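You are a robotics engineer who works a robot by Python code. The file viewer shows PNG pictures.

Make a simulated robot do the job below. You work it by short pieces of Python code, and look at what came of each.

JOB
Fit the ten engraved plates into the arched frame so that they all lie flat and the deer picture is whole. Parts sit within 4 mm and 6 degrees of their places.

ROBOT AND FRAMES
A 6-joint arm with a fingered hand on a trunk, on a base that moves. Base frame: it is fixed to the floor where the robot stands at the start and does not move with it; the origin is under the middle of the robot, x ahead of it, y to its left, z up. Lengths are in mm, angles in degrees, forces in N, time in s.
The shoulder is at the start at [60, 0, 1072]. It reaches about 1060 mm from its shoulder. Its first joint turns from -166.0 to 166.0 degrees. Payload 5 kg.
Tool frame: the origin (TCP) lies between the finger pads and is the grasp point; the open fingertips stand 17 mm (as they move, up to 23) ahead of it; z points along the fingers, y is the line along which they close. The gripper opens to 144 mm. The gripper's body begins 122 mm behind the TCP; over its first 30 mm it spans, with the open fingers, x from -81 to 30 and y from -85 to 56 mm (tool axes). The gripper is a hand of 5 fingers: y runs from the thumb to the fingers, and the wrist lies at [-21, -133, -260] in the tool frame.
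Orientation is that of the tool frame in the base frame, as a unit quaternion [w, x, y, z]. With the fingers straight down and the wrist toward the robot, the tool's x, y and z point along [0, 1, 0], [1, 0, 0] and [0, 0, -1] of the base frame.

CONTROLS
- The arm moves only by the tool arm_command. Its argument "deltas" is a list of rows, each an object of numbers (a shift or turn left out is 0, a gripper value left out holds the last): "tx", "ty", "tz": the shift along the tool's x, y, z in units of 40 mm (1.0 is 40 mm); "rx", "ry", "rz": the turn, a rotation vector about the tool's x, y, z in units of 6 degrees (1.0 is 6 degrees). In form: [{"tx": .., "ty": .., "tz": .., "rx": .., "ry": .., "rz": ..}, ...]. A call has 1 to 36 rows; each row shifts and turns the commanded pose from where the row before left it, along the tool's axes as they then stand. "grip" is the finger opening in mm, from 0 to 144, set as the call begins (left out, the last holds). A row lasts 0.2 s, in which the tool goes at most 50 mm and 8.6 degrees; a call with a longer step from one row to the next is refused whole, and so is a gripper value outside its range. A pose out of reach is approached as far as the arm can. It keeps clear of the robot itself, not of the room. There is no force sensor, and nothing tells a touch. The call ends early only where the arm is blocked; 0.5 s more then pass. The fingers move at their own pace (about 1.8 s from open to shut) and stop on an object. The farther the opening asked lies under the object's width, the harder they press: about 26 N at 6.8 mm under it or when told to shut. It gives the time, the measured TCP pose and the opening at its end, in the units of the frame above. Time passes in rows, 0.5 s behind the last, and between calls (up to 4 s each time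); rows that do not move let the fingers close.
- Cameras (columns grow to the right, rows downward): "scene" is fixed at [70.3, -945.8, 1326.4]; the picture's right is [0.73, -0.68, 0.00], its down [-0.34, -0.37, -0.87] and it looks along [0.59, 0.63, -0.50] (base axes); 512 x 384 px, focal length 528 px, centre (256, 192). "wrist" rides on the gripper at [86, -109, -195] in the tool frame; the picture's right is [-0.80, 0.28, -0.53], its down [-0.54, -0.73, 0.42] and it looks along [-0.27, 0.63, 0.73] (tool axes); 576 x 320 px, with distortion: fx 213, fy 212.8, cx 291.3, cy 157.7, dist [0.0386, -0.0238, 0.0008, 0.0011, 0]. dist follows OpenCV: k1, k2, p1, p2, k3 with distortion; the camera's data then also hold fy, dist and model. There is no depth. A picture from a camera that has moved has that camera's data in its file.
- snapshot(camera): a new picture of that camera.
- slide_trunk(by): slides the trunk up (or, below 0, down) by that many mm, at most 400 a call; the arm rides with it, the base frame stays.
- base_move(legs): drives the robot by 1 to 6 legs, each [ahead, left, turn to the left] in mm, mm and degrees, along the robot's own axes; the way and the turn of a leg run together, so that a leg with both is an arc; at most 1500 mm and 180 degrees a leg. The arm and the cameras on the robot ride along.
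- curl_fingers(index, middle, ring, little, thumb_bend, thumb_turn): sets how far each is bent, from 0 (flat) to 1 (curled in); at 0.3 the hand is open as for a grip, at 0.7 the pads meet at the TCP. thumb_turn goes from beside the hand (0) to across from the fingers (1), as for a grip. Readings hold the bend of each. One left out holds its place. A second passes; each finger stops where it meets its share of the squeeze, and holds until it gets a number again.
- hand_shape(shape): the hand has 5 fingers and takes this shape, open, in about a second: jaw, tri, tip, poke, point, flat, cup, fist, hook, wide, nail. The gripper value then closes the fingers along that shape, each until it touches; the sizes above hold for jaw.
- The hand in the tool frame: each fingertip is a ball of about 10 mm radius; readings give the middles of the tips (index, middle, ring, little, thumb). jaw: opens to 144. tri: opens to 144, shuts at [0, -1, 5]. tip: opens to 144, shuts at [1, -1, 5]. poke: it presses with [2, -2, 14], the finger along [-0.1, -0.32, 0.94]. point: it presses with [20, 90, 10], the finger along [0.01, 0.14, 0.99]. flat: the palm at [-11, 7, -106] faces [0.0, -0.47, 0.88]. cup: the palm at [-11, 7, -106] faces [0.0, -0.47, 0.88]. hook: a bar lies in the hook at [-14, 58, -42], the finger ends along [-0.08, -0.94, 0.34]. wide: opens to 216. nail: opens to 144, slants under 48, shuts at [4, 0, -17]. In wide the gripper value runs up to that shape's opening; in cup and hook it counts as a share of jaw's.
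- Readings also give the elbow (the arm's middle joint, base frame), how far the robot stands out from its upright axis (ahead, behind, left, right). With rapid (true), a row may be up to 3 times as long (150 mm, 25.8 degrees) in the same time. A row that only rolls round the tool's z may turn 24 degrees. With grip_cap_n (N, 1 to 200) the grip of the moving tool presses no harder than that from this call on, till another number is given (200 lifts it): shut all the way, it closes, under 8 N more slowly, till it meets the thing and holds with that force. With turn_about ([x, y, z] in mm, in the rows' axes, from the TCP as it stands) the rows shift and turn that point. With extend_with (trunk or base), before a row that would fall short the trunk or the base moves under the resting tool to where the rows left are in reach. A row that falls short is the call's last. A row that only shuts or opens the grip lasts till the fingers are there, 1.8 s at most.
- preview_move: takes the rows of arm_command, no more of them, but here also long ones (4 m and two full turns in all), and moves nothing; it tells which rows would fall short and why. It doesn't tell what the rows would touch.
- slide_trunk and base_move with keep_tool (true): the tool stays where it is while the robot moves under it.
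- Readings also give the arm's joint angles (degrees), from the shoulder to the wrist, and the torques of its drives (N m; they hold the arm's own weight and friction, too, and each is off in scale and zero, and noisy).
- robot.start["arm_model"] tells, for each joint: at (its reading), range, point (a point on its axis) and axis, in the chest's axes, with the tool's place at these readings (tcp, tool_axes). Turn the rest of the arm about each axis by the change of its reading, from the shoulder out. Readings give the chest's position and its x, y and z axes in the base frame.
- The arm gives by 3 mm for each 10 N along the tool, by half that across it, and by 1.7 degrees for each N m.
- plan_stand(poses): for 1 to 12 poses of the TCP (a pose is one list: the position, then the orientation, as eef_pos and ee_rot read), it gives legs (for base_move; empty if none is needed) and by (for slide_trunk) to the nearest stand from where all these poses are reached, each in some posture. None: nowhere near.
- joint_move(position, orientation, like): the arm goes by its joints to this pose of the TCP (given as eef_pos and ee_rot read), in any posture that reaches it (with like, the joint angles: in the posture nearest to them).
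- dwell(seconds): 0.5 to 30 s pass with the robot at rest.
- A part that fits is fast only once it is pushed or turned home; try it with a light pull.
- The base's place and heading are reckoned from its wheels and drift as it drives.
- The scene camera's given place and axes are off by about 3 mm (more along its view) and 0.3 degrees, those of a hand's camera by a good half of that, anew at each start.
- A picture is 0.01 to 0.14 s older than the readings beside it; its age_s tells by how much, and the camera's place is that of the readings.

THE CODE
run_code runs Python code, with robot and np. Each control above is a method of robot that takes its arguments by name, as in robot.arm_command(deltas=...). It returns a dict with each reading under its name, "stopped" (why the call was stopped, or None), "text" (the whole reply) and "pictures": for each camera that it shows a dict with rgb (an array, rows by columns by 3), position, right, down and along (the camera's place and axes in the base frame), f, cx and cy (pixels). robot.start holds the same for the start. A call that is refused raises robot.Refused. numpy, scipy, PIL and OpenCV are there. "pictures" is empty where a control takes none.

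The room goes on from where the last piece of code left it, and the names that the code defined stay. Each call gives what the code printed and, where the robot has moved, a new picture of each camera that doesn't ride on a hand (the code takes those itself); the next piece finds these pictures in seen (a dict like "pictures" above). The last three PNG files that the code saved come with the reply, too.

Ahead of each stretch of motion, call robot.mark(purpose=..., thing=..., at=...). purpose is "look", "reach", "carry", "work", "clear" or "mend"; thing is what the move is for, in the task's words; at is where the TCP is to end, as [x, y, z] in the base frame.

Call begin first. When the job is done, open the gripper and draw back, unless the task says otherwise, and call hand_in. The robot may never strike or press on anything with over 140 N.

Request:
begin()

```text
The code runs in /workdir/runs/start0.
time: 0.0
eef_pos: [251.7, -424.7, 954.3]
ee_rot: [0.001, 0.708, 0.707, 0.0]
width: 143.8
shape: jaw
bend: [0.3, 0.3, 0.3, 0.3, 0.3, 0.97]
fingertips: [[8.7, 80.9, 4.9], [-16.4, 81.8, 5.9], [-39.0, 82.5, 0.3], [-61.6, 79.9, -25.8], [0.1, -84.1, 3.3]]
joint angles: [82.5, 8.3, 0.0, 116.4, 25.3, 69.0, -126.4]
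joint torques: [-0.44, -21.22, 0.9, -12.16, 1.86, 1.37, 0.0]
elbow: [71.0, -89.4, 1416.6]
trunk travel left (down, up): [-481.0, 109.0]
robot x, y, heading: [-0.5, 3.2, -0.2]
stands out: [360.0, 319.0, 319.0, 514.0]
chest position: [0.1, -0.6, 1070.7]
chest axes: [[1.0, 0.0, 0.0001], [0.0, 1.0, 0.0008], [-0.0001, -0.0008, 1.0]]
at 0 s; pictures: scene
```

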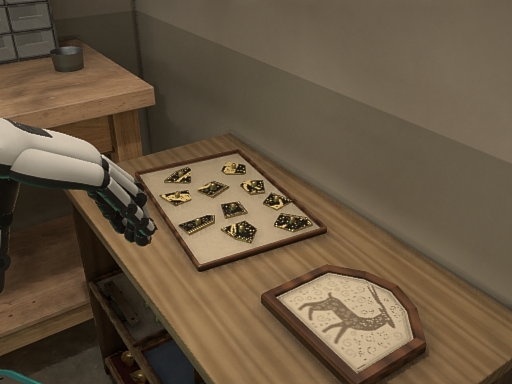

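```python
from PIL import Image
import cv2, json
for k,v in robot.start.items():
    if k!='pictures': print(k, v)
print({k:{kk:(vv if kk!='rgb' else vv.shape) for kk,vv in v.items()} for k,v in robot.start['pictures'].items()})
r=robot.snapshot(camera='wrist')
print(r['text'])
p=r['pictures']['wrist']
print({kk:(vv if kk!='rgb' else vv.shape) for kk,vv in p.items()})
Image.fromarray(p['rgb']).resize((1152,640),Image.LANCZOS).save('w0.png')
s=robot.start['pictures']['scene']['rgb']
Image.fromarray(s[130:384,120:450]).resize((1320,1016),Image.LANCZOS).save('s0.png')
```

```text
stopped None
text time: 0.0
eef_pos: [251.7, -424.7, 954.3]
ee_rot: [0.001, 0.708, 0.707, 0.0]
width: 143.8
shape: jaw
bend: [0.3, 0.3, 0.3, 0.3, 0.3, 0.97]
fingertips: [[8.7, 80.9, 4.9], [-16.4, 81.8, 5.9], [-39.0, 82.5, 0.3], [-61.6, 79.9, -25.8], [0.1, -84.1, 3.3]]
joint angles: [82.5, 8.3, 0.0, 116.4, 25.3, 69.0, -126.4]
joint torques: [-0.44, -21.22, 0.9, -12.16, 1.86, 1.37, 0.0]
elbow: [71.0, -89.4, 1416.6]
trunk travel left (down, up): [-481.0, 109.0]
robot x, y, heading: [-0.5, 3.2, -0.2]
stands out: [360.0, 319.0, 319.0, 514.0]
chest position: [0.1, -0.6, 1070.7]
chest axes: [[1.0, 0.0, 0.0001], [0.0, 1.0, 0.0008], [-0.0001, -0.0008, 1.0]]
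time 0.0
eef_pos [251.7, -424.7, 954.3]
ee_rot [0.001, 0.708, 0.707, 0.0]
width 143.8
shape jaw
bend [0.3, 0.3, 0.3, 0.3, 0.3, 0.97]
fingertips [[8.7, 80.9, 4.9], [-16.4, 81.8, 5.9], [-39.0, 82.5, 0.3], [-61.6, 79.9, -25.8], [0.1, -84.1, 3.3]]
joint angles [82.5, 8.3, 0.0, 116.4, 25.3, 69.0, -126.4]
joint torques [-0.44, -21.22, 0.9, -12.16, 1.86, 1.37, 0.0]
elbow [71.0, -89.4, 1416.6]
trunk travel left (down, up) [-481.0, 109.0]
robot x, y, heading [-0.5, 3.2, -0.2]
stands out [360.0, 319.0, 319.0, 514.0]
chest position [0.1, -0.6, 1070.7]
chest axes [[1.0, 0.0, 0.0001], [0.0, 1.0, 0.0008], [-0.0001, -0.0008, 1.0]]
arm_model {'at': [82.49, 8.31, 0.0, 116.39, 25.32, 68.97, -126.45], 'range': [[-164.0, 164.0], [-84.0, 118.0], [0.0, 0.0], [2.0, 147.0], [-164.0, 164.0], [-164.0, 164.0], [-172.0, 172.0]], 'point': [[60.1, 0.7, -171.4], [60.1, 0.8, 0.2], [62.1, -14.3, 105.3], [71.9, -88.0, 344.7], [88.9, -217.1, 302.2], [118.9, -444.7, 143.5], [161.0, -444.7, 87.6]], 'axis': [[-0.0001, -0.0008, -1.0], [0.9914, 0.1307, -0.0002], [0.0, 0.0, 0.0], [0.9914, 0.1307, -0.0002], [0.1074, -0.8155, -0.5687], [0.8573, -0.5144, 0.02], [0.6017, -0.0006, -0.7987]], 'slides': [False, False, False, False, False, False, False], 'tcp': [252.2, -423.5, -116.7], 'tool_axes': [[-0.0001, 1.0, -0.0007], [1.0, 0.0, -0.0001], [-0.0001, -0.0007, -1.0]]}
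{'scene': {'position': array([  70.3, -945.8, 1326.4]), 'right': array([ 0.7304, -0.683 ,  0.    ]), 'down': array([-0.3419, -0.3656, -0.8657]), 'along': array([ 0.5913,  0.6323, -0.5005]), 'f': 527.5, 'cx': 256.0, 'cy': 192.0, 'age_s': 0.029, 'rgb': (384, 512, 3)}, 'wrist': {'position': array([ 142.6, -340.8, 1148.5]), 'right': array([ 0.2843, -0.7963,  0.5339]), 'down': array([-0.7261, -0.5425, -0.4225]), 'along': array([ 0.626 , -0.2676, -0.7325]), 'f': 213.0, 'cx': 291.3, 'cy': 157.7, 'fy': 212.8, 'dist': array([ 0.0386, -0.0238,  0.0008,  0.0011,  0.    ]), 'model': 'radial', 'age_s': 0.027, 'rgb': (320, 576, 3)}}
taken
{'position': array([ 142.6, -340.8, 1148.5]), 'right': array([ 0.2843, -0.7963,  0.5339]), 'down': array([-0.7261, -0.5425, -0.4225]), 'along': array([ 0.626 , -0.2676, -0.7325]), 'f': 213.0, 'cx': 291.3, 'cy': 157.7, 'fy': 212.8, 'dist': array([ 0.0386, -0.0238,  0.0008,  0.0011,  0.    ]), 'model': 'radial', 'age_s': 0.027, 'rgb': (320, 576, 3)}
at 0 s; pictures: w0.png, s0.png
```

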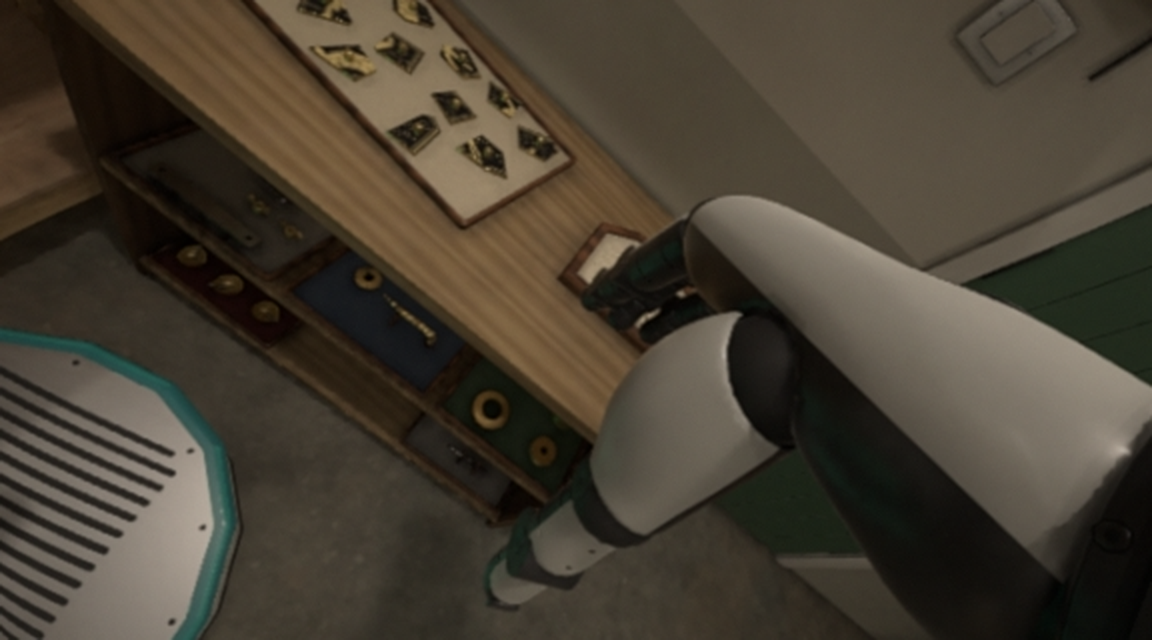

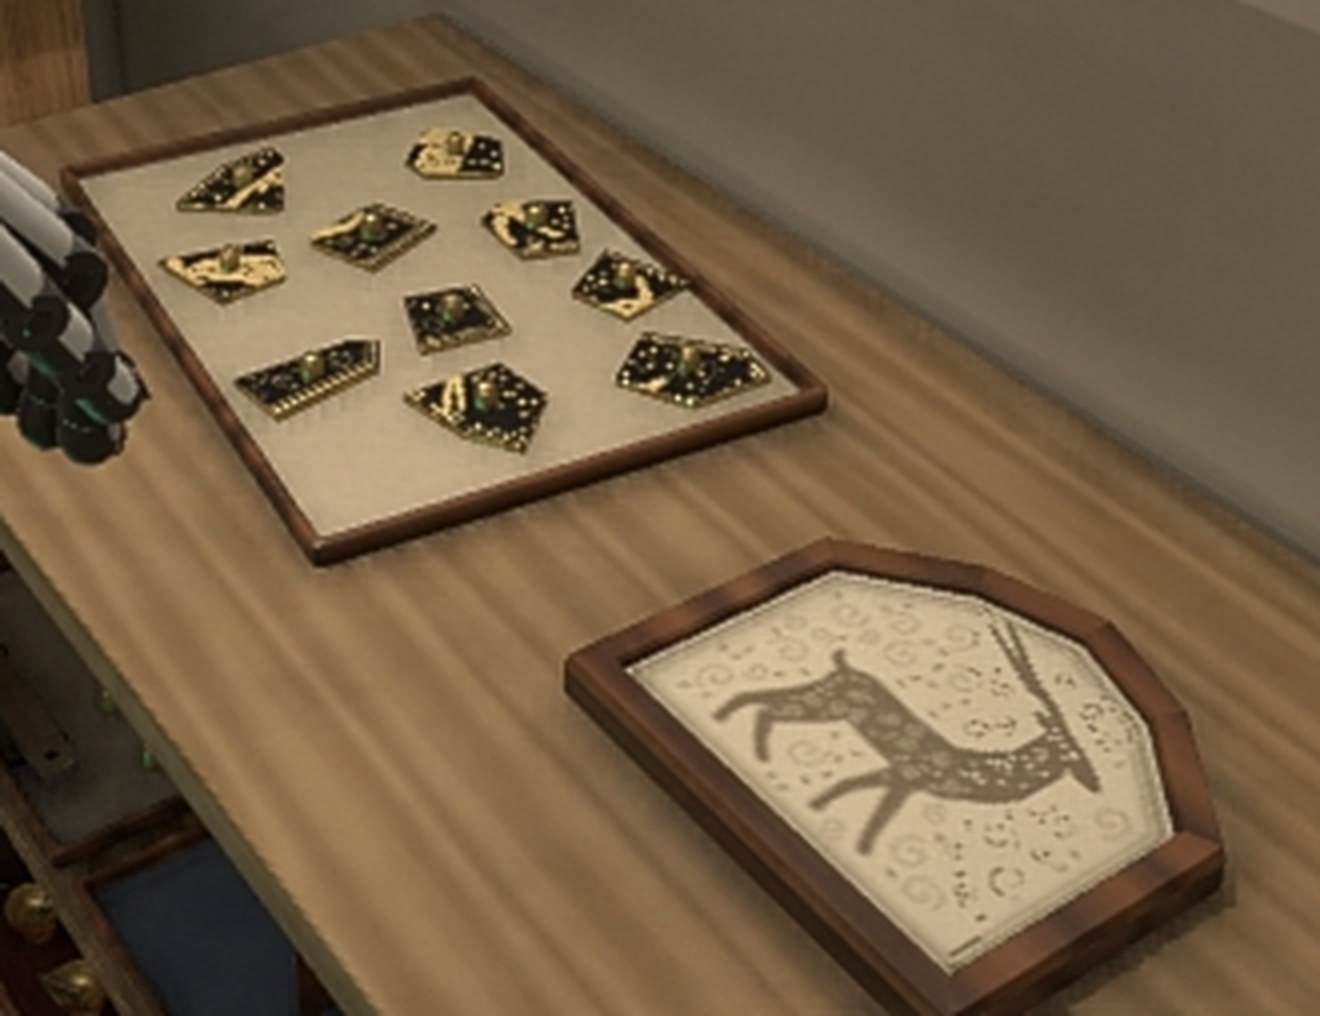

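```python
from scipy.spatial.transform import Rotation as Rot
def cam(p):
    R=np.array([p['right'],p['down'],p['along']],float)
    U,_,Vt=np.linalg.svd(R); R=U@Vt
    K=np.array([[p['f'],0,p['cx']],[0,p.get('fy',p['f']),p['cy']],[0,0,1.]])
    return dict(R=R,C=np.array(p['position'],float),K=K,D=np.array(p.get('dist',np.zeros(5)),float))
def proj(c,P):
    P=np.asarray(P,float).reshape(-1,3)
    X=(P-c['C'])@c['R'].T
    x=X[:,0]/X[:,2];y=X[:,1]/X[:,2]
    k1,k2,p1,p2,k3=c['D'];r2=x*x+y*y;d=1+k1*r2+k2*r2*r2+k3*r2**3
    xd=x*d+2*p1*x*y+p2*(r2+2*x*x);yd=y*d+p1*(r2+2*y*y)+2*p2*x*y
    return np.c_[c['K'][0,0]*xd+c['K'][0,2],c['K'][1,1]*yd+c['K'][1,2]]
def ray(c,uv):
    uv=np.asarray(uv,float).reshape(-1,1,2)
    n=cv2.undistortPointsIter(uv,c['K'],c['D'],None,None,(3,50,1e-9)).reshape(-1,2)
    d=np.c_[n,np.ones(len(n))]@c['R']
    return d/np.linalg.norm(d,axis=1)[:,None]
def onz(c,uv,z):
    d=ray(c,uv); t=(z-c['C'][2])/d[:,2]
    return c['C']+d*t[:,None]
def tri(obs):
    A=np.zeros((3,3));b=np.zeros(3)
    for c,uv in obs:
        d=ray(c,uv)[0];M=np.eye(3)-np.outer(d,d);A+=M;b+=M@c['C']
    P=np.linalg.solve(A,b)
    return P,[np.round(proj(c,P)[0]-uv,2) for c,uv in obs]
def avg(camera,n=8):
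    ims=[]
    for i in range(n):
        p=robot.snapshot(camera=camera)['pictures'][camera]; ims.append(p['rgb'].astype(np.float32))
    return np.mean(ims,0),cam(p),np.std(ims,0).mean()
S0,cS,sd=avg('scene',12); print(sd)
W0,cW0,sd=avg('wrist',12); print(sd)
def up(im,box,s,name,gain=1):
    x0,y0,x1,y1=box
    o=cv2.resize(np.clip(im[y0:y1,x0:x1]*gain,0,255).astype(np.float32),None,fx=s,fy=s,interpolation=cv2.INTER_CUBIC)
    Image.fromarray(np.clip(o,0,255).astype(np.uint8)).save(name)
up(S0,(130,140,335,280),7,'s1.png',1.2)
up(W0,(110,0,340,170),6,'w1.png',1.5)
for a,b in [((199.5,268.5),(231.5,112)),((326,229.5),(286.5,80)),((262,296),(279.5,138)),((327,265),(301.5,112))]:
    print(tri([(cS,np.array(a)),(cW0,np.array(b))]))
```

```text
0.7165799
3.0364804
(array([ 529.26351397, -301.4966512 ,  709.63002525]), [array([ 0.49, -0.92]), array([-0.34,  0.66])])
(array([ 799.22339396, -379.64179671,  709.39636102]), [array([ 0.01, -0.04]), array([-0.01,  0.02])])
(array([ 551.51157722, -444.66622111,  715.65854011]), [array([-0.65,  1.26]), array([ 0.41, -0.75])])
(array([ 692.12984589, -471.21083683,  724.15506691]), [array([-0.23,  0.62]), array([ 0.18, -0.34])])
at 0 s; pictures: s1.png, w1.png
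```

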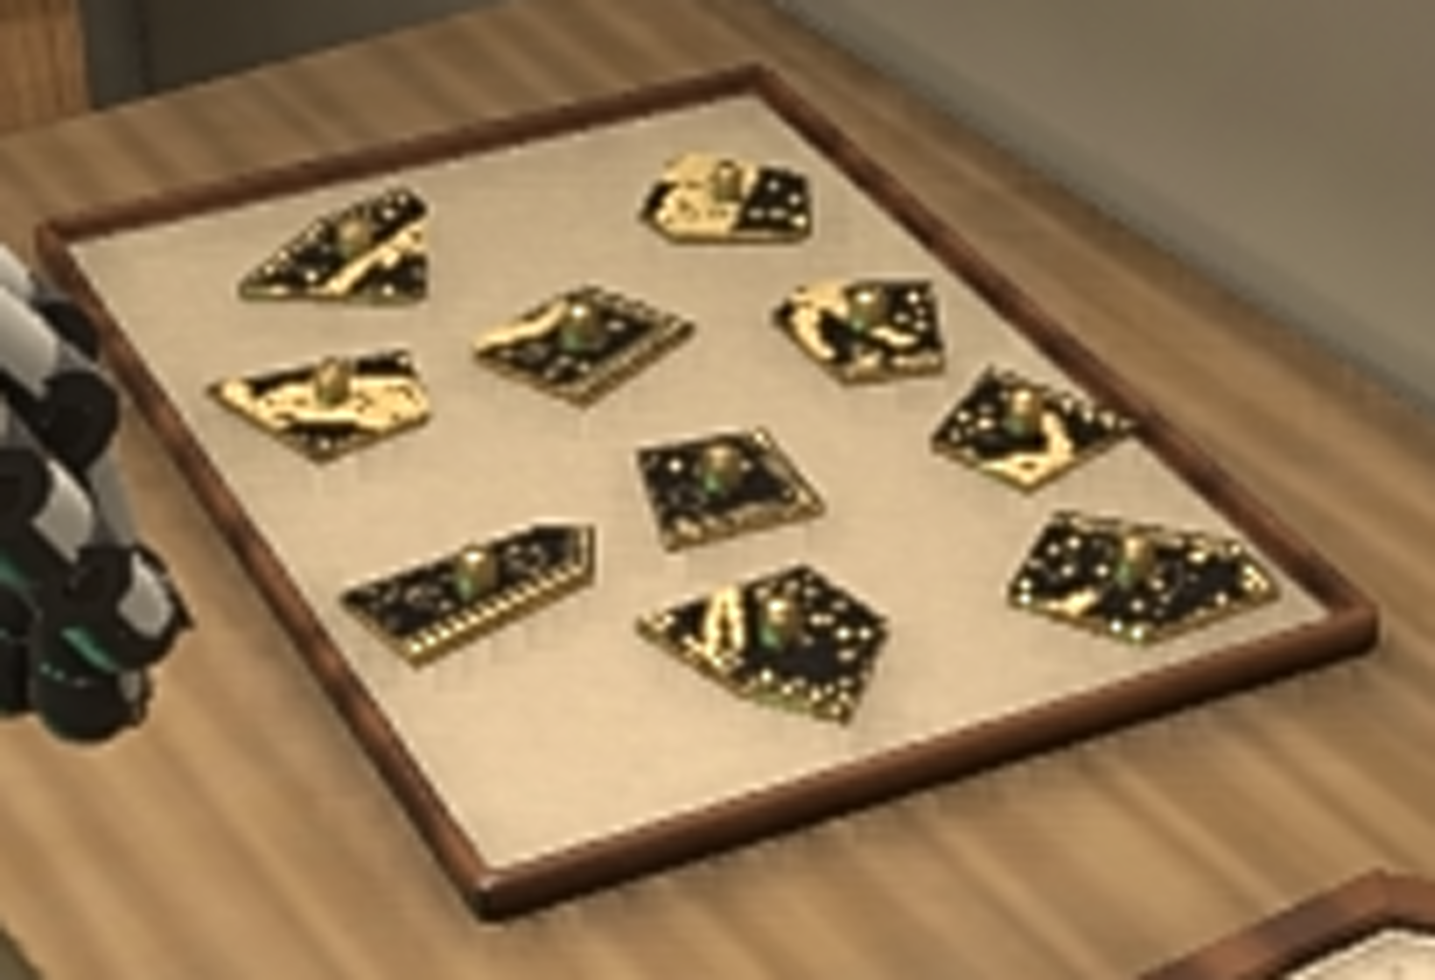

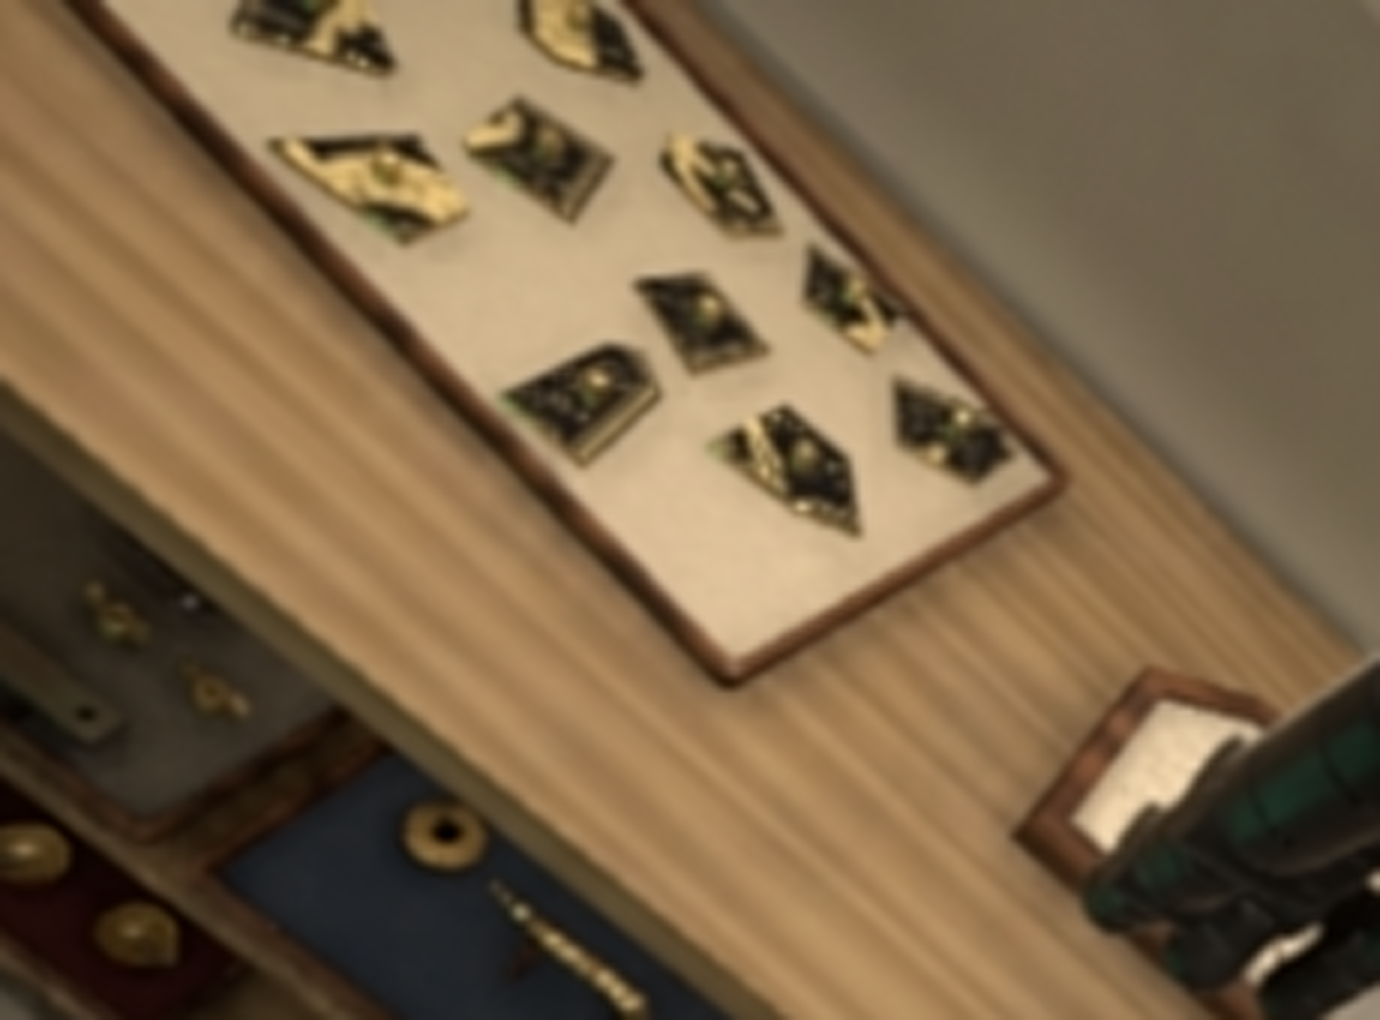

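```python
def rect(im,c,z,xr,yr,s=3,interp=cv2.INTER_CUBIC):
    # top view: up = +x, left = +y
    xs=np.arange(xr[1],xr[0],-1/s); ys=np.arange(yr[1],yr[0],-1/s)
    Y,X=np.meshgrid(ys,xs)
    uv=proj(c,np.c_[X.ravel(),Y.ravel(),np.full(X.size,z)]).astype(np.float32)
    return cv2.remap(im.astype(np.float32),uv[:,0].reshape(X.shape),uv[:,1].reshape(X.shape),interp)
def grid(o,xr,yr,s,step=50):
    o=np.ascontiguousarray(np.clip(o,0,255).astype(np.uint8))
    for x in np.arange(np.ceil(xr[0]/step)*step,xr[1],step):
        r=int(round((xr[1]-x)*s)); cv2.line(o,(0,r),(12,r),(255,255,255),1); cv2.putText(o,str(int(x)),(14,r+4),0,0.45,(255,255,255),1)
        for y in np.arange(np.ceil(yr[0]/step)*step,yr[1],step):
            cv2.circle(o,(int(round((yr[1]-y)*s)),r),1,(0,255,255),-1)
    for y in np.arange(np.ceil(yr[0]/step)*step,yr[1],step):
        c_=int(round((yr[1]-y)*s)); cv2.line(o,(c_,0),(c_,12),(255,255,255),1); cv2.putText(o,str(int(y)),(c_-15,26),0,0.45,(255,255,255),1)
    return o
def save(o,n): Image.fromarray(np.clip(o,0,255).astype(np.uint8)).save(n)
xr=(500,920);yr=(-420,120)
save(grid(rect(S0*1.2,cS,710,xr,yr,2.5),xr,yr,2.5),'r1.png')
xr=(470,780);yr=(-760,-420)
save(grid(rect(S0*1.2,cS,710,xr,yr,3.5),xr,yr,3.5),'r2.png')
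xr=(350,1000);yr=(-900,250)
save(grid(rect(S0*1.2,cS,700,xr,yr,1.2),xr,yr,1.2,100),'r3.png')
```

```text
at 0 s; pictures: r1.png, r2.png, r3.png
```

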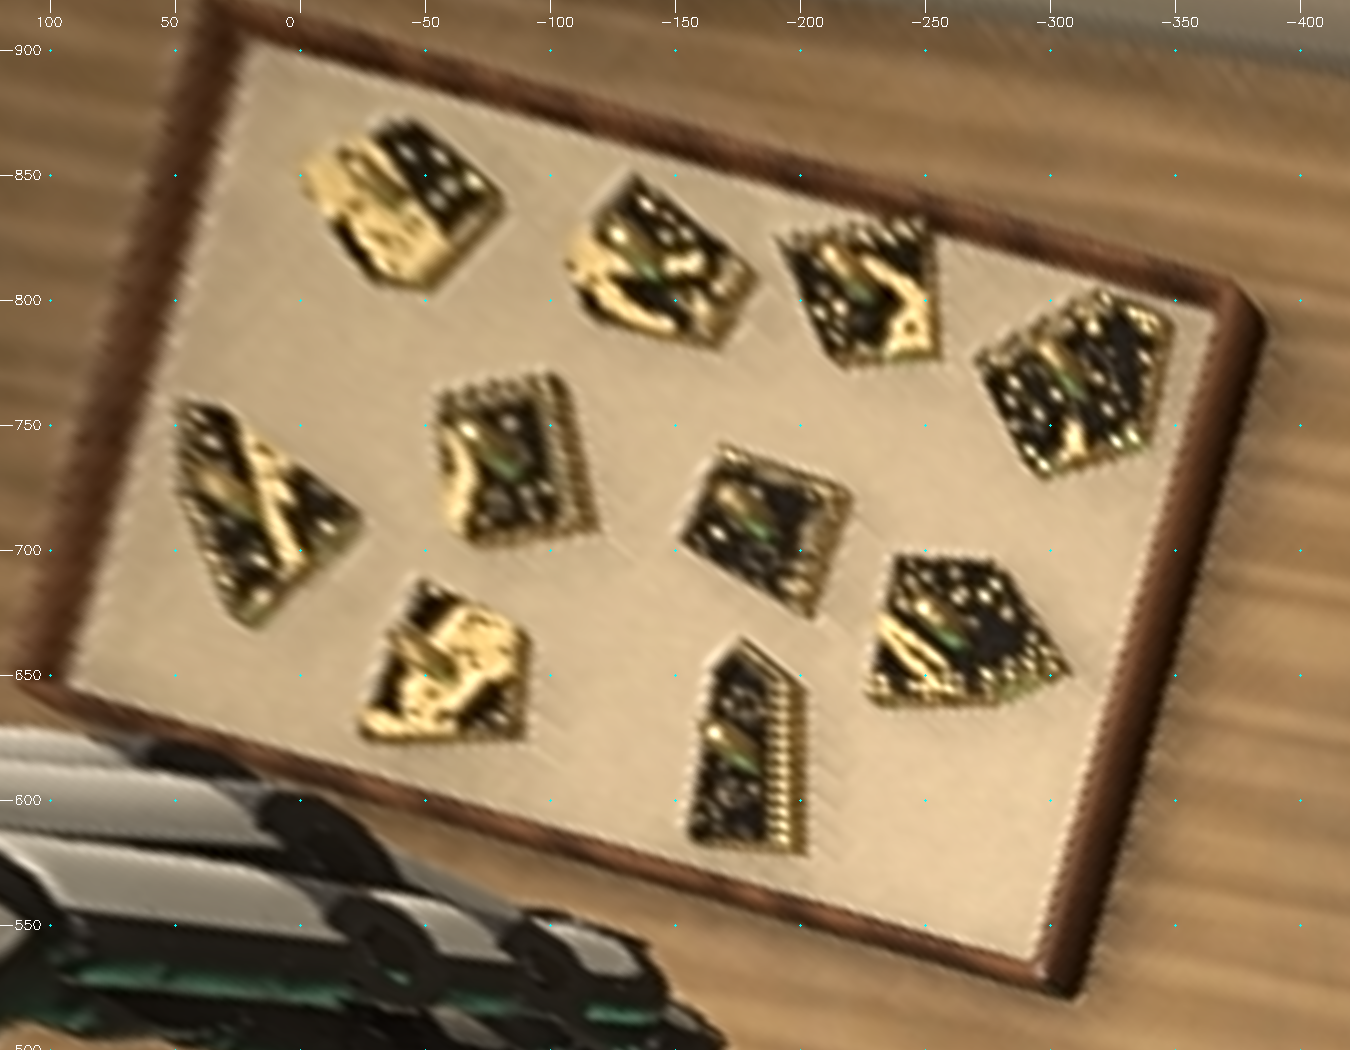

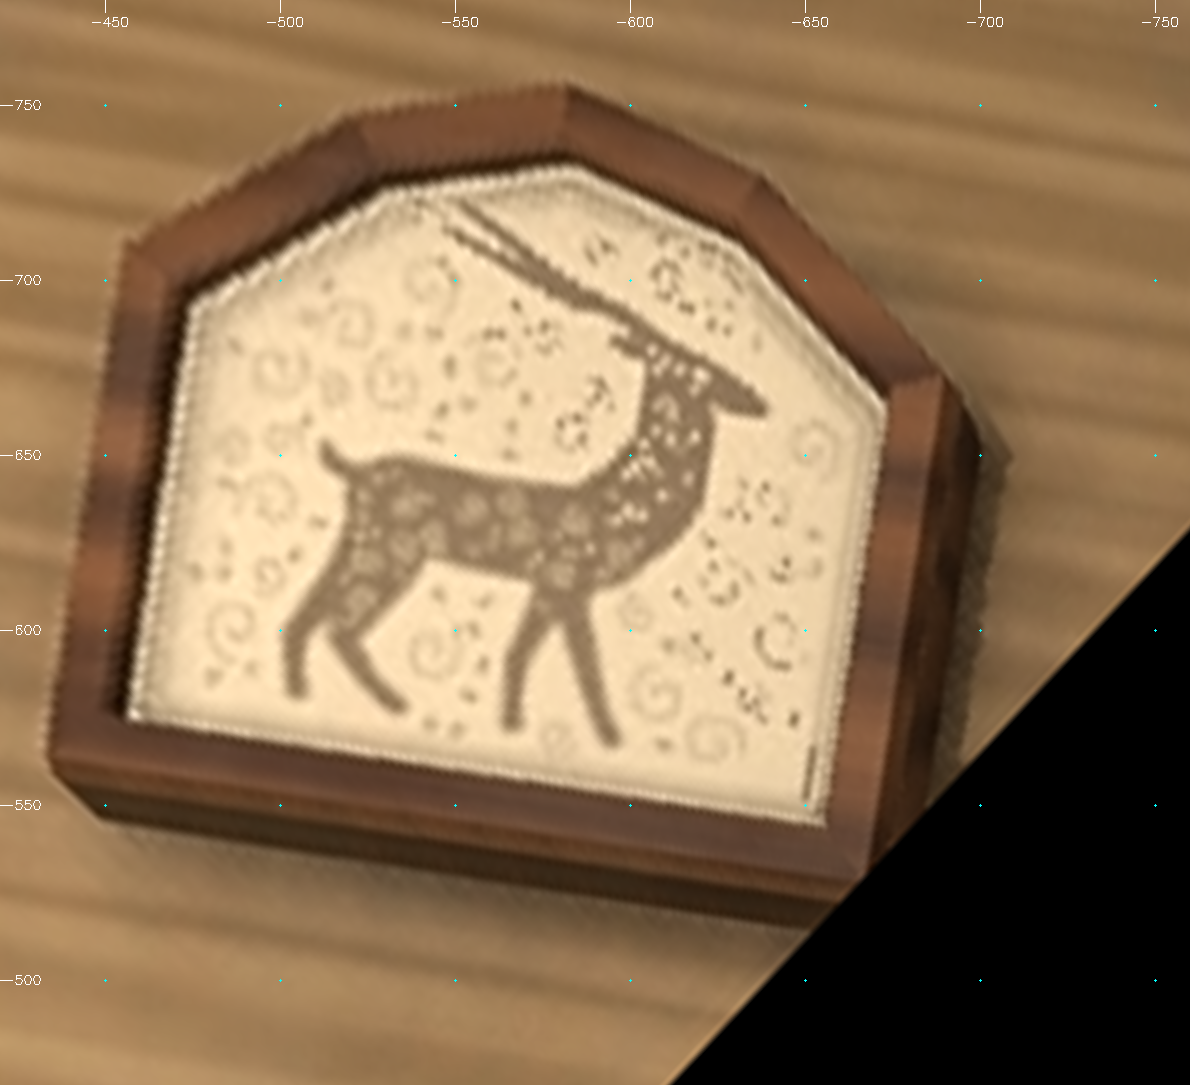

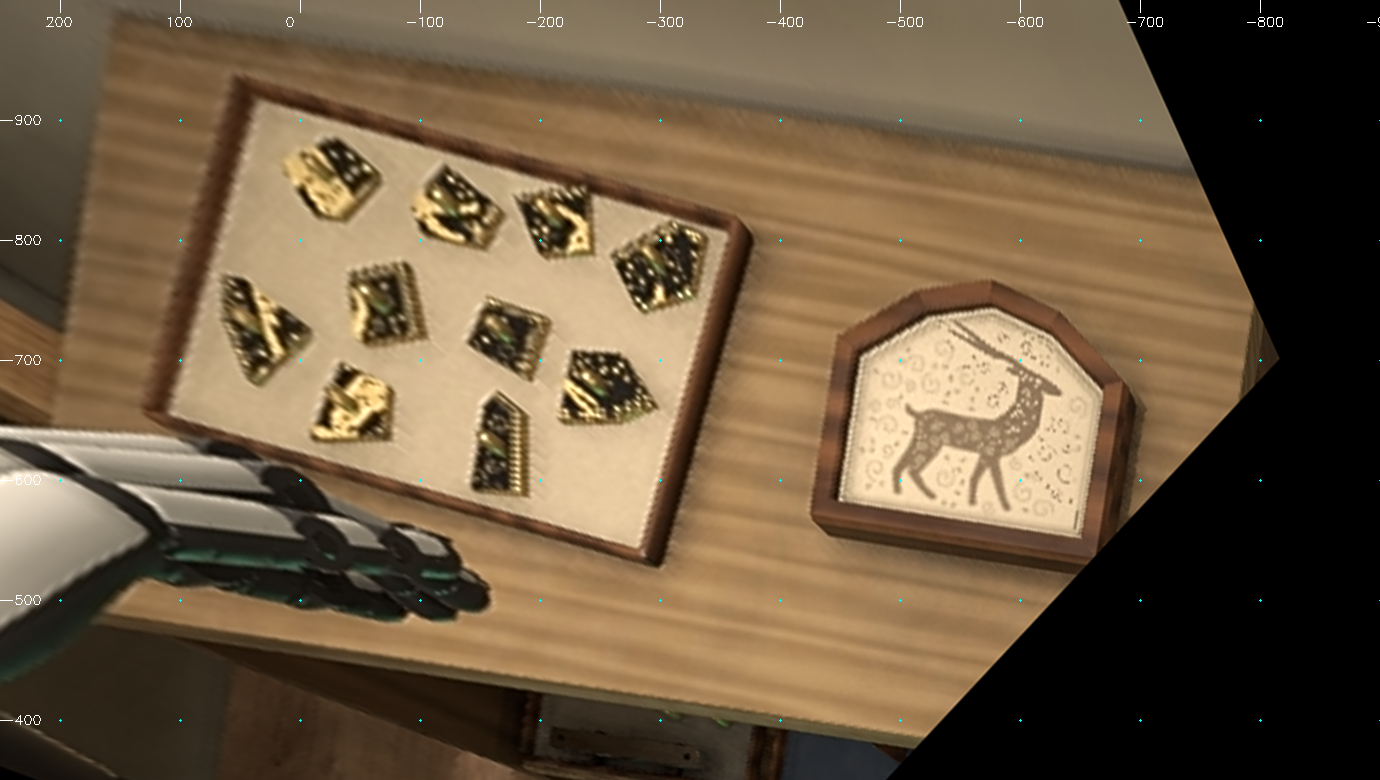

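```python
xr=(-300,1100);yr=(-1500,500)
o=rect(W0*2,cW0,0,xr,yr,0.6)
save(grid(o,xr,yr,0.6,200),'f.png')
cent=dict(A=(840,-42),B=(813,-145),C=(804,-226),D=(768,-310),E=(715,17),F=(735,-85),G=(708,-187),H=(665,-263),I=(652,-60),J=(620,-180))
def sheet(im,c,z,names,s=4,h=55,gain=1.2,ncol=3,cent=cent):
    T=[]
    for n in names:
        x,y=cent[n][:2];xr=(x-h,x+h);yr=(y-h,y+h)
        o=grid(rect(im*gain,c,z,xr,yr,s)[:int(2*h*s),:int(2*h*s)],xr,yr,s,20); cv2.putText(o,n,(int(2*h*s)-30,int(2*h*s)-10),0,0.9,(255,0,0),2);T.append(o)
    while len(T)%ncol:T.append(np.zeros_like(T[0]))
    return np.vstack([np.hstack(T[i:i+ncol]) for i in range(0,len(T),ncol)])
save(sheet(S0,cS,710,'ABCDEF'),'a.png');save(sheet(S0,cS,710,'GHIJ'),'b.png')
```

```text
at 0 s; pictures: f.png, a.png, b.png
```

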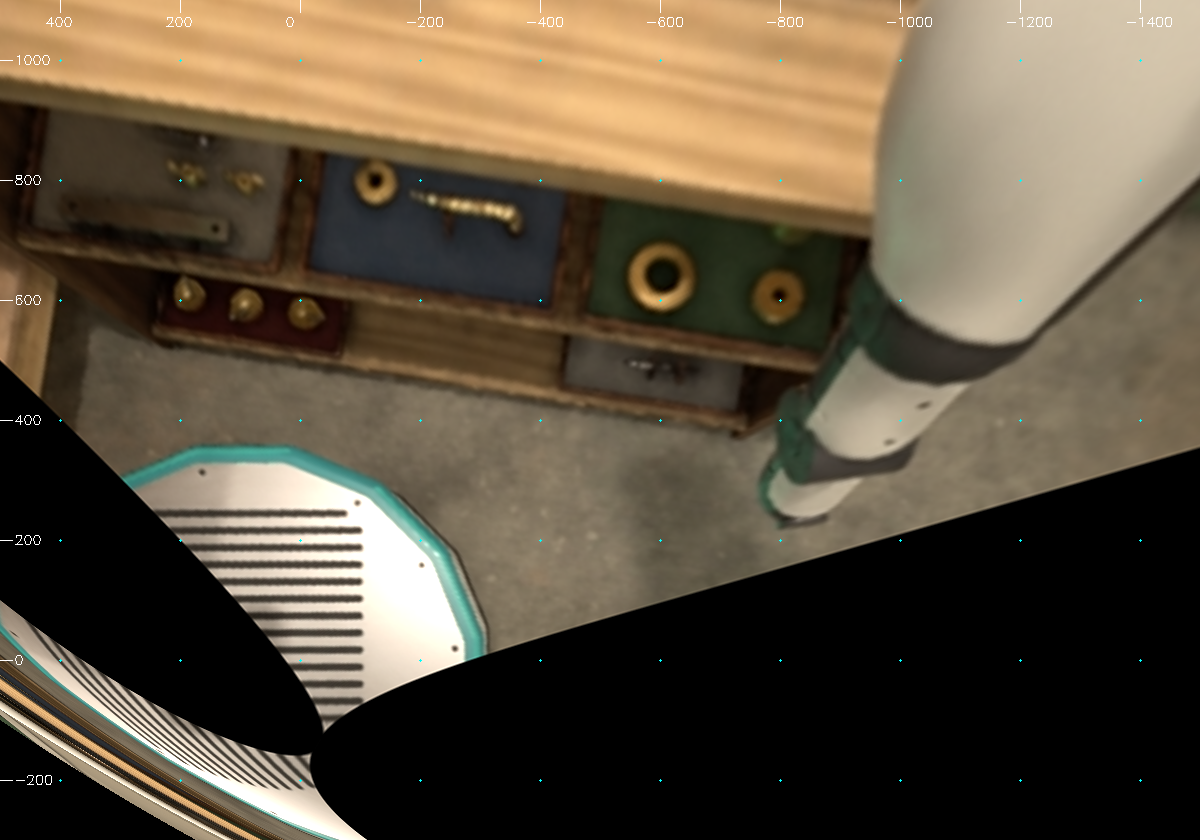

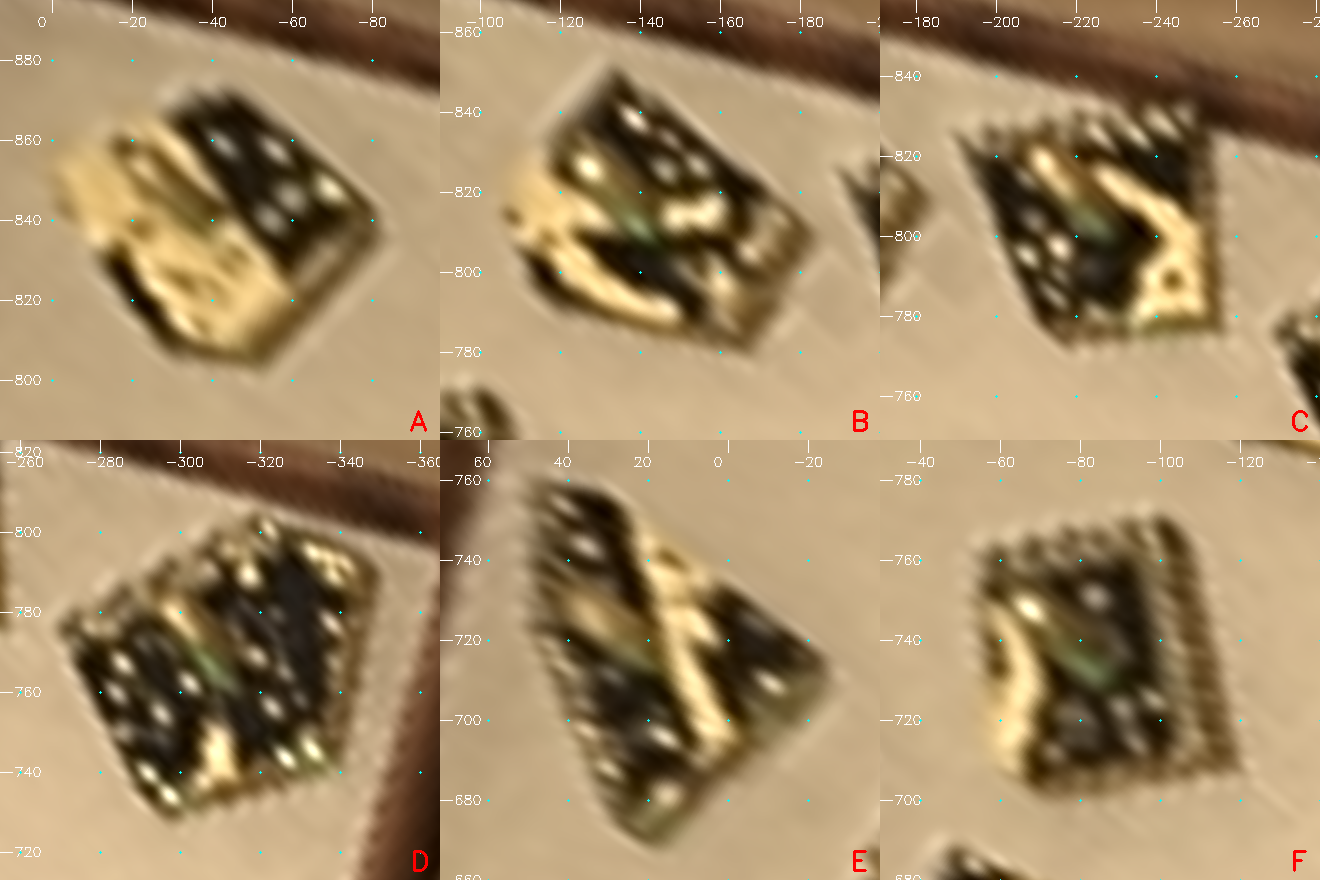

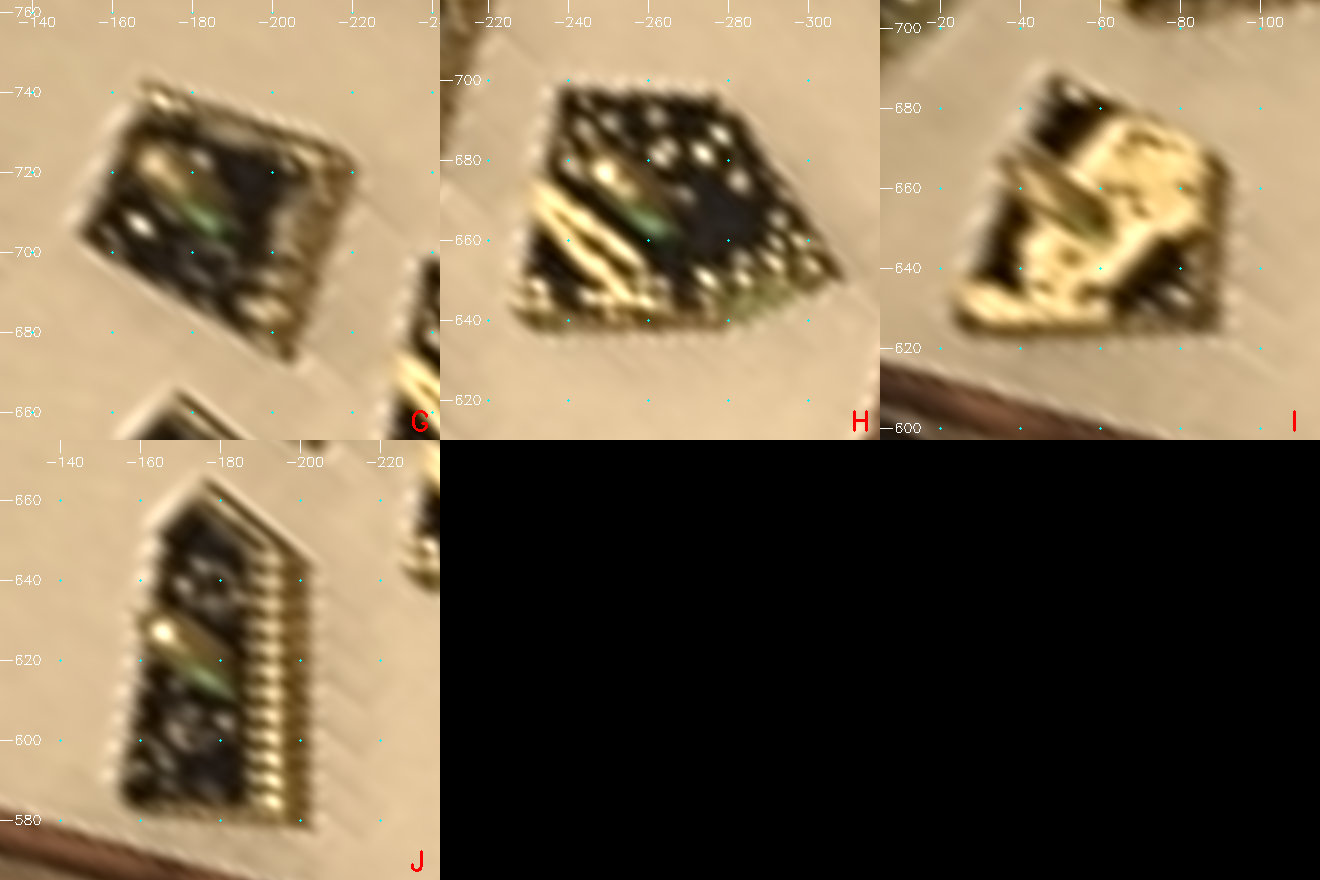

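```python
poly0=dict(A=[(873,-44),(839,-81),(806,-50),(810,-29),(853,0)],
B=[(851,-133),(811,-182),(783,-165),(793,-118),(817,-106)],
C=[(826,-189),(833,-251),(779,-254),(775,-217)],
D=[(777,-269),(804,-320),(792,-347),(742,-338),(730,-296)],
E=[(762,50),(755,27),(712,-23),(670,19),(715,45)],
F=[(763,-53),(772,-103),(709,-117),(703,-66)],
G=[(742,-168),(723,-219),(674,-203),(705,-151)],
H=[(698,-238),(696,-278),(652,-307),(640,-278),(640,-226)],
I=[(689,-47),(667,-90),(626,-87),(626,-23)],
J=[(665,-176),(644,-201),(581,-200),(586,-154),(653,-163)])
poly0={k:np.array(v,float) for k,v in poly0.items()}
def area(p): return 0.5*np.sum(p[:,0]*np.roll(p[:,1],-1)-p[:,1]*np.roll(p[:,0],-1))
def centroid(p):
    q=np.roll(p,-1,0);cr=p[:,0]*q[:,1]-p[:,1]*q[:,0]
    return ((p+q)*cr[:,None]).sum(0)/(3*cr.sum())
def R2(a): a=np.radians(a);return np.array([[np.cos(a),-np.sin(a)],[np.sin(a),np.cos(a)]])
fr0=np.array([(572,-454),(541,-658),(665,-676),(711,-631),(733,-583),(726,-529),(692,-474)],float)
print(abs(area(fr0)),sum(abs(area(p)) for p in poly0.values()))
from scipy.ndimage import map_coordinates, gaussian_filter
def samp(im,c,P):
    uv=proj(c,P)
    if im.ndim==2: return map_coordinates(im,[uv[:,1],uv[:,0]],order=1,mode='nearest')
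    return np.stack([map_coordinates(im[...,i],[uv[:,1],uv[:,0]],order=1,mode='nearest') for i in range(im.shape[2])],-1)
def inside(p,Q):
    s=np.sign(area(p));e=np.roll(p,-1,0)-p;n=s*np.c_[-e[:,1],e[:,0]]/np.linalg.norm(e,axis=1)[:,None]
    return (Q@n.T-(p*n).sum(1)).min(-1)
gx,gy=np.meshgrid(np.arange(520,760.),np.arange(-700,-430.),indexing='ij')
G=np.c_[gx.ravel(),gy.ravel()]
lum=samp(S0[...,0],cS,np.c_[G,np.full(len(G),710)]).reshape(gx.shape)
ins=inside(fr0,G).reshape(gx.shape)
deer=gaussian_filter(np.clip((195-lum)/50,0,1)*(ins>4),1.2).astype(np.float32)
out=np.clip(-ins-1,0,5).astype(np.float32)
res={}
for k,p in poly0.items():
    c0=centroid(p);best=[]
    lx,ly=np.meshgrid(np.arange(-55,56.),np.arange(-55,56.),indexing='ij');L=np.c_[lx.ravel(),ly.ravel()]
    for a in range(-180,180,3):
        Q=L@R2(a)+c0
        d=inside(p,Q);m=(d>3)
        rel=Q-c0; t=np.clip(rel@np.array([0.6,0.8]),0,22); m&=np.linalg.norm(rel-t[:,None]*np.array([0.6,0.8]),axis=1)>8
        g=np.clip((samp(S0[...,0],cS,np.c_[Q,np.full(len(Q),710)])-90)/100,0,1)
        m=m.reshape(lx.shape).astype(np.float32);g=g.reshape(lx.shape).astype(np.float32)
        f=lambda A,B:cv2.filter2D(A,-1,B,borderType=cv2.BORDER_REPLICATE)
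        e=(f(deer**2,m)-2*f(deer,m*g)+(m*g*g).sum())/m.sum()+f(out,(d>0).reshape(lx.shape).astype(np.float32))/m.sum()*2
        i=np.unravel_index(e.argmin(),e.shape);best.append((round(float(e[i]),3),a,gx[i],gy[i]))
    best.sort();sel=[]
    for b in best:
        if all(abs((b[1]-s[1]+180)%360-180)>20 for s in sel):sel.append(b)
    res[k]=sel[:3];print(k,np.round(c0),round(abs(area(p))),[tuple(map(float,s)) for s in sel[:3]])
```

```text
32264.0 31100.0
A [840. -41.] 3065 [(0.02, 42.0, 641.0, -556.0), (0.038, -84.0, 623.0, -601.0), (0.04, -63.0, 645.0, -619.0)]
B [ 813. -143.] 2992 [(0.04, -72.0, 586.0, -588.0), (0.081, -51.0, 601.0, -607.0), (0.081, 138.0, 632.0, -501.0)]
C [ 805. -227.] 2684 [(0.018, 162.0, 587.0, -535.0), (0.042, 3.0, 644.0, -506.0), (0.072, -66.0, 665.0, -538.0)]
D [ 768. -312.] 3702 [(0.028, 51.0, 663.0, -501.0), (0.042, 30.0, 669.0, -507.0), (0.044, 9.0, 674.0, -513.0)]
E [717.  19.] 3401 [(0.042, -141.0, 693.0, -604.0), (0.042, 42.0, 697.0, -566.0), (0.074, -168.0, 675.0, -616.0)]
F [737. -85.] 3207 [(0.015, 81.0, 666.0, -535.0), (0.019, 102.0, 663.0, -521.0), (0.02, -51.0, 614.0, -626.0)]
G [ 710. -186.] 2627 [(0.016, 48.0, 692.0, -533.0), (0.016, 153.0, 681.0, -516.0), (0.017, 120.0, 689.0, -536.0)]
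H [ 666. -262.] 3440 [(0.041, -174.0, 701.0, -547.0), (0.068, -153.0, 683.0, -569.0), (0.074, -30.0, 584.0, -608.0)]
I [651. -59.] 2930 [(0.026, -177.0, 643.0, -606.0), (0.067, -63.0, 631.0, -561.0), (0.076, 162.0, 633.0, -599.0)]
J [ 619. -179.] 3052 [(0.01, 171.0, 616.0, -482.0), (0.014, 120.0, 692.0, -514.0), (0.02, -9.0, 616.0, -648.0)]
at 0 s; pictures: none, as the robot has not moved
```

```python
def compose(sol,polys,srcs,xr=(520,760),yr=(-700,-430),s=4,bg=None):
    xs=np.arange(xr[1],xr[0],-1/s); ys=np.arange(yr[1],yr[0],-1/s);Y,X=np.meshgrid(ys,xs);P=np.c_[X.ravel(),Y.ravel()]
    o=(bg if bg is not None else rect(S0,cS,710,xr,yr,s)).reshape(-1,3).copy()
    for k,(a,x,y) in sol.items():
        p=polys[k];c0=centroid(p);Q=(P-[x,y])@R2(a)+c0;m=inside(p,Q)>0
        im,c,z=srcs[k]
        o[m]=samp(im,c,np.c_[Q[m],np.full(m.sum(),z)])*1.2
    o=grid(o.reshape(X.shape+(3,)),xr,yr,s)
    for k,(a,x,y) in sol.items():
        p=polys[k];q=(p-centroid(p))@R2(a).T+[x,y]
        px=np.c_[(yr[1]-q[:,1])*s,(xr[1]-q[:,0])*s]
        cv2.polylines(o,[np.round(px).astype(np.int32)],True,(255,0,0),1);cv2.putText(o,k,tuple(px.mean(0).astype(int)),0,0.8,(0,255,255),2)
    return o
srcs={k:(S0,cS,710) for k in poly0}
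sol=dict(H=(-174,701,-547),I=(-177,643,-606),B=(-72,586,-588),E=(-141,693,-604),A=(42,641,-556),C=(162,587,-535))
save(compose(sol,poly0,srcs),'c.png')
for k,p in poly0.items():
    e=np.roll(p,-1,0)-p; ang=np.degrees(np.arctan2(e[:,1],e[:,0]))
    print(k,np.round(np.linalg.norm(e,axis=1)),np.round(ang),np.round(180-abs((ang-np.roll(ang,1)+180)%360-180)))
p=fr0;e=np.roll(p,-1,0)-p; ang=np.degrees(np.arctan2(e[:,1],e[:,0]));print(np.round(np.linalg.norm(e,axis=1)),np.round(ang),np.round(180-abs((ang-np.roll(ang,1)+180)%360-180)))
```

```text
A [50. 45. 21. 52. 48.] [-133.  137.   79.   34.  -66.] [113.  89. 122. 135.  80.]
B [63. 33. 48. 27. 43.] [-129.  149.   78.   27.  -38.] [ 89.  98. 109. 129. 115.]
C [62. 54. 37. 58.] [ -84. -177.   96.   29.] [ 68.  87.  93. 113.]
D [58. 30. 51. 44. 54.] [ -62. -114.  170.  106.   30.] [ 88. 128. 104. 116. 104.]
E [24. 66. 59. 52. 47.] [-107. -131.  135.   30.    6.] [ 67. 156.  86.  75. 156.]
F [51. 65. 51. 61.] [ -80. -167.   97.   12.] [88. 92. 84. 96.]
G [54. 52. 61. 41.] [-110.  162.   59.  -25.] [94. 92. 77. 96.]
H [40. 53. 31. 52. 59.] [ -93. -147.  112.   90.  -12.] [ 99. 126.  79. 158.  78.]
I [48. 41. 64. 67.] [-117.  176.   90.  -21.] [ 84. 113.  94.  69.]
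J [33. 63. 46. 68. 18.] [-130.  179.   84.   -8.  -47.] [ 97. 129.  85.  89. 140.]
[206. 125.  64.  53.  54.  65. 122.] [-99.  -8.  44.  65.  97. 122. 171.] [ 89.  90. 127. 159. 148. 156. 131.]
at 0 s; pictures: c.png
```

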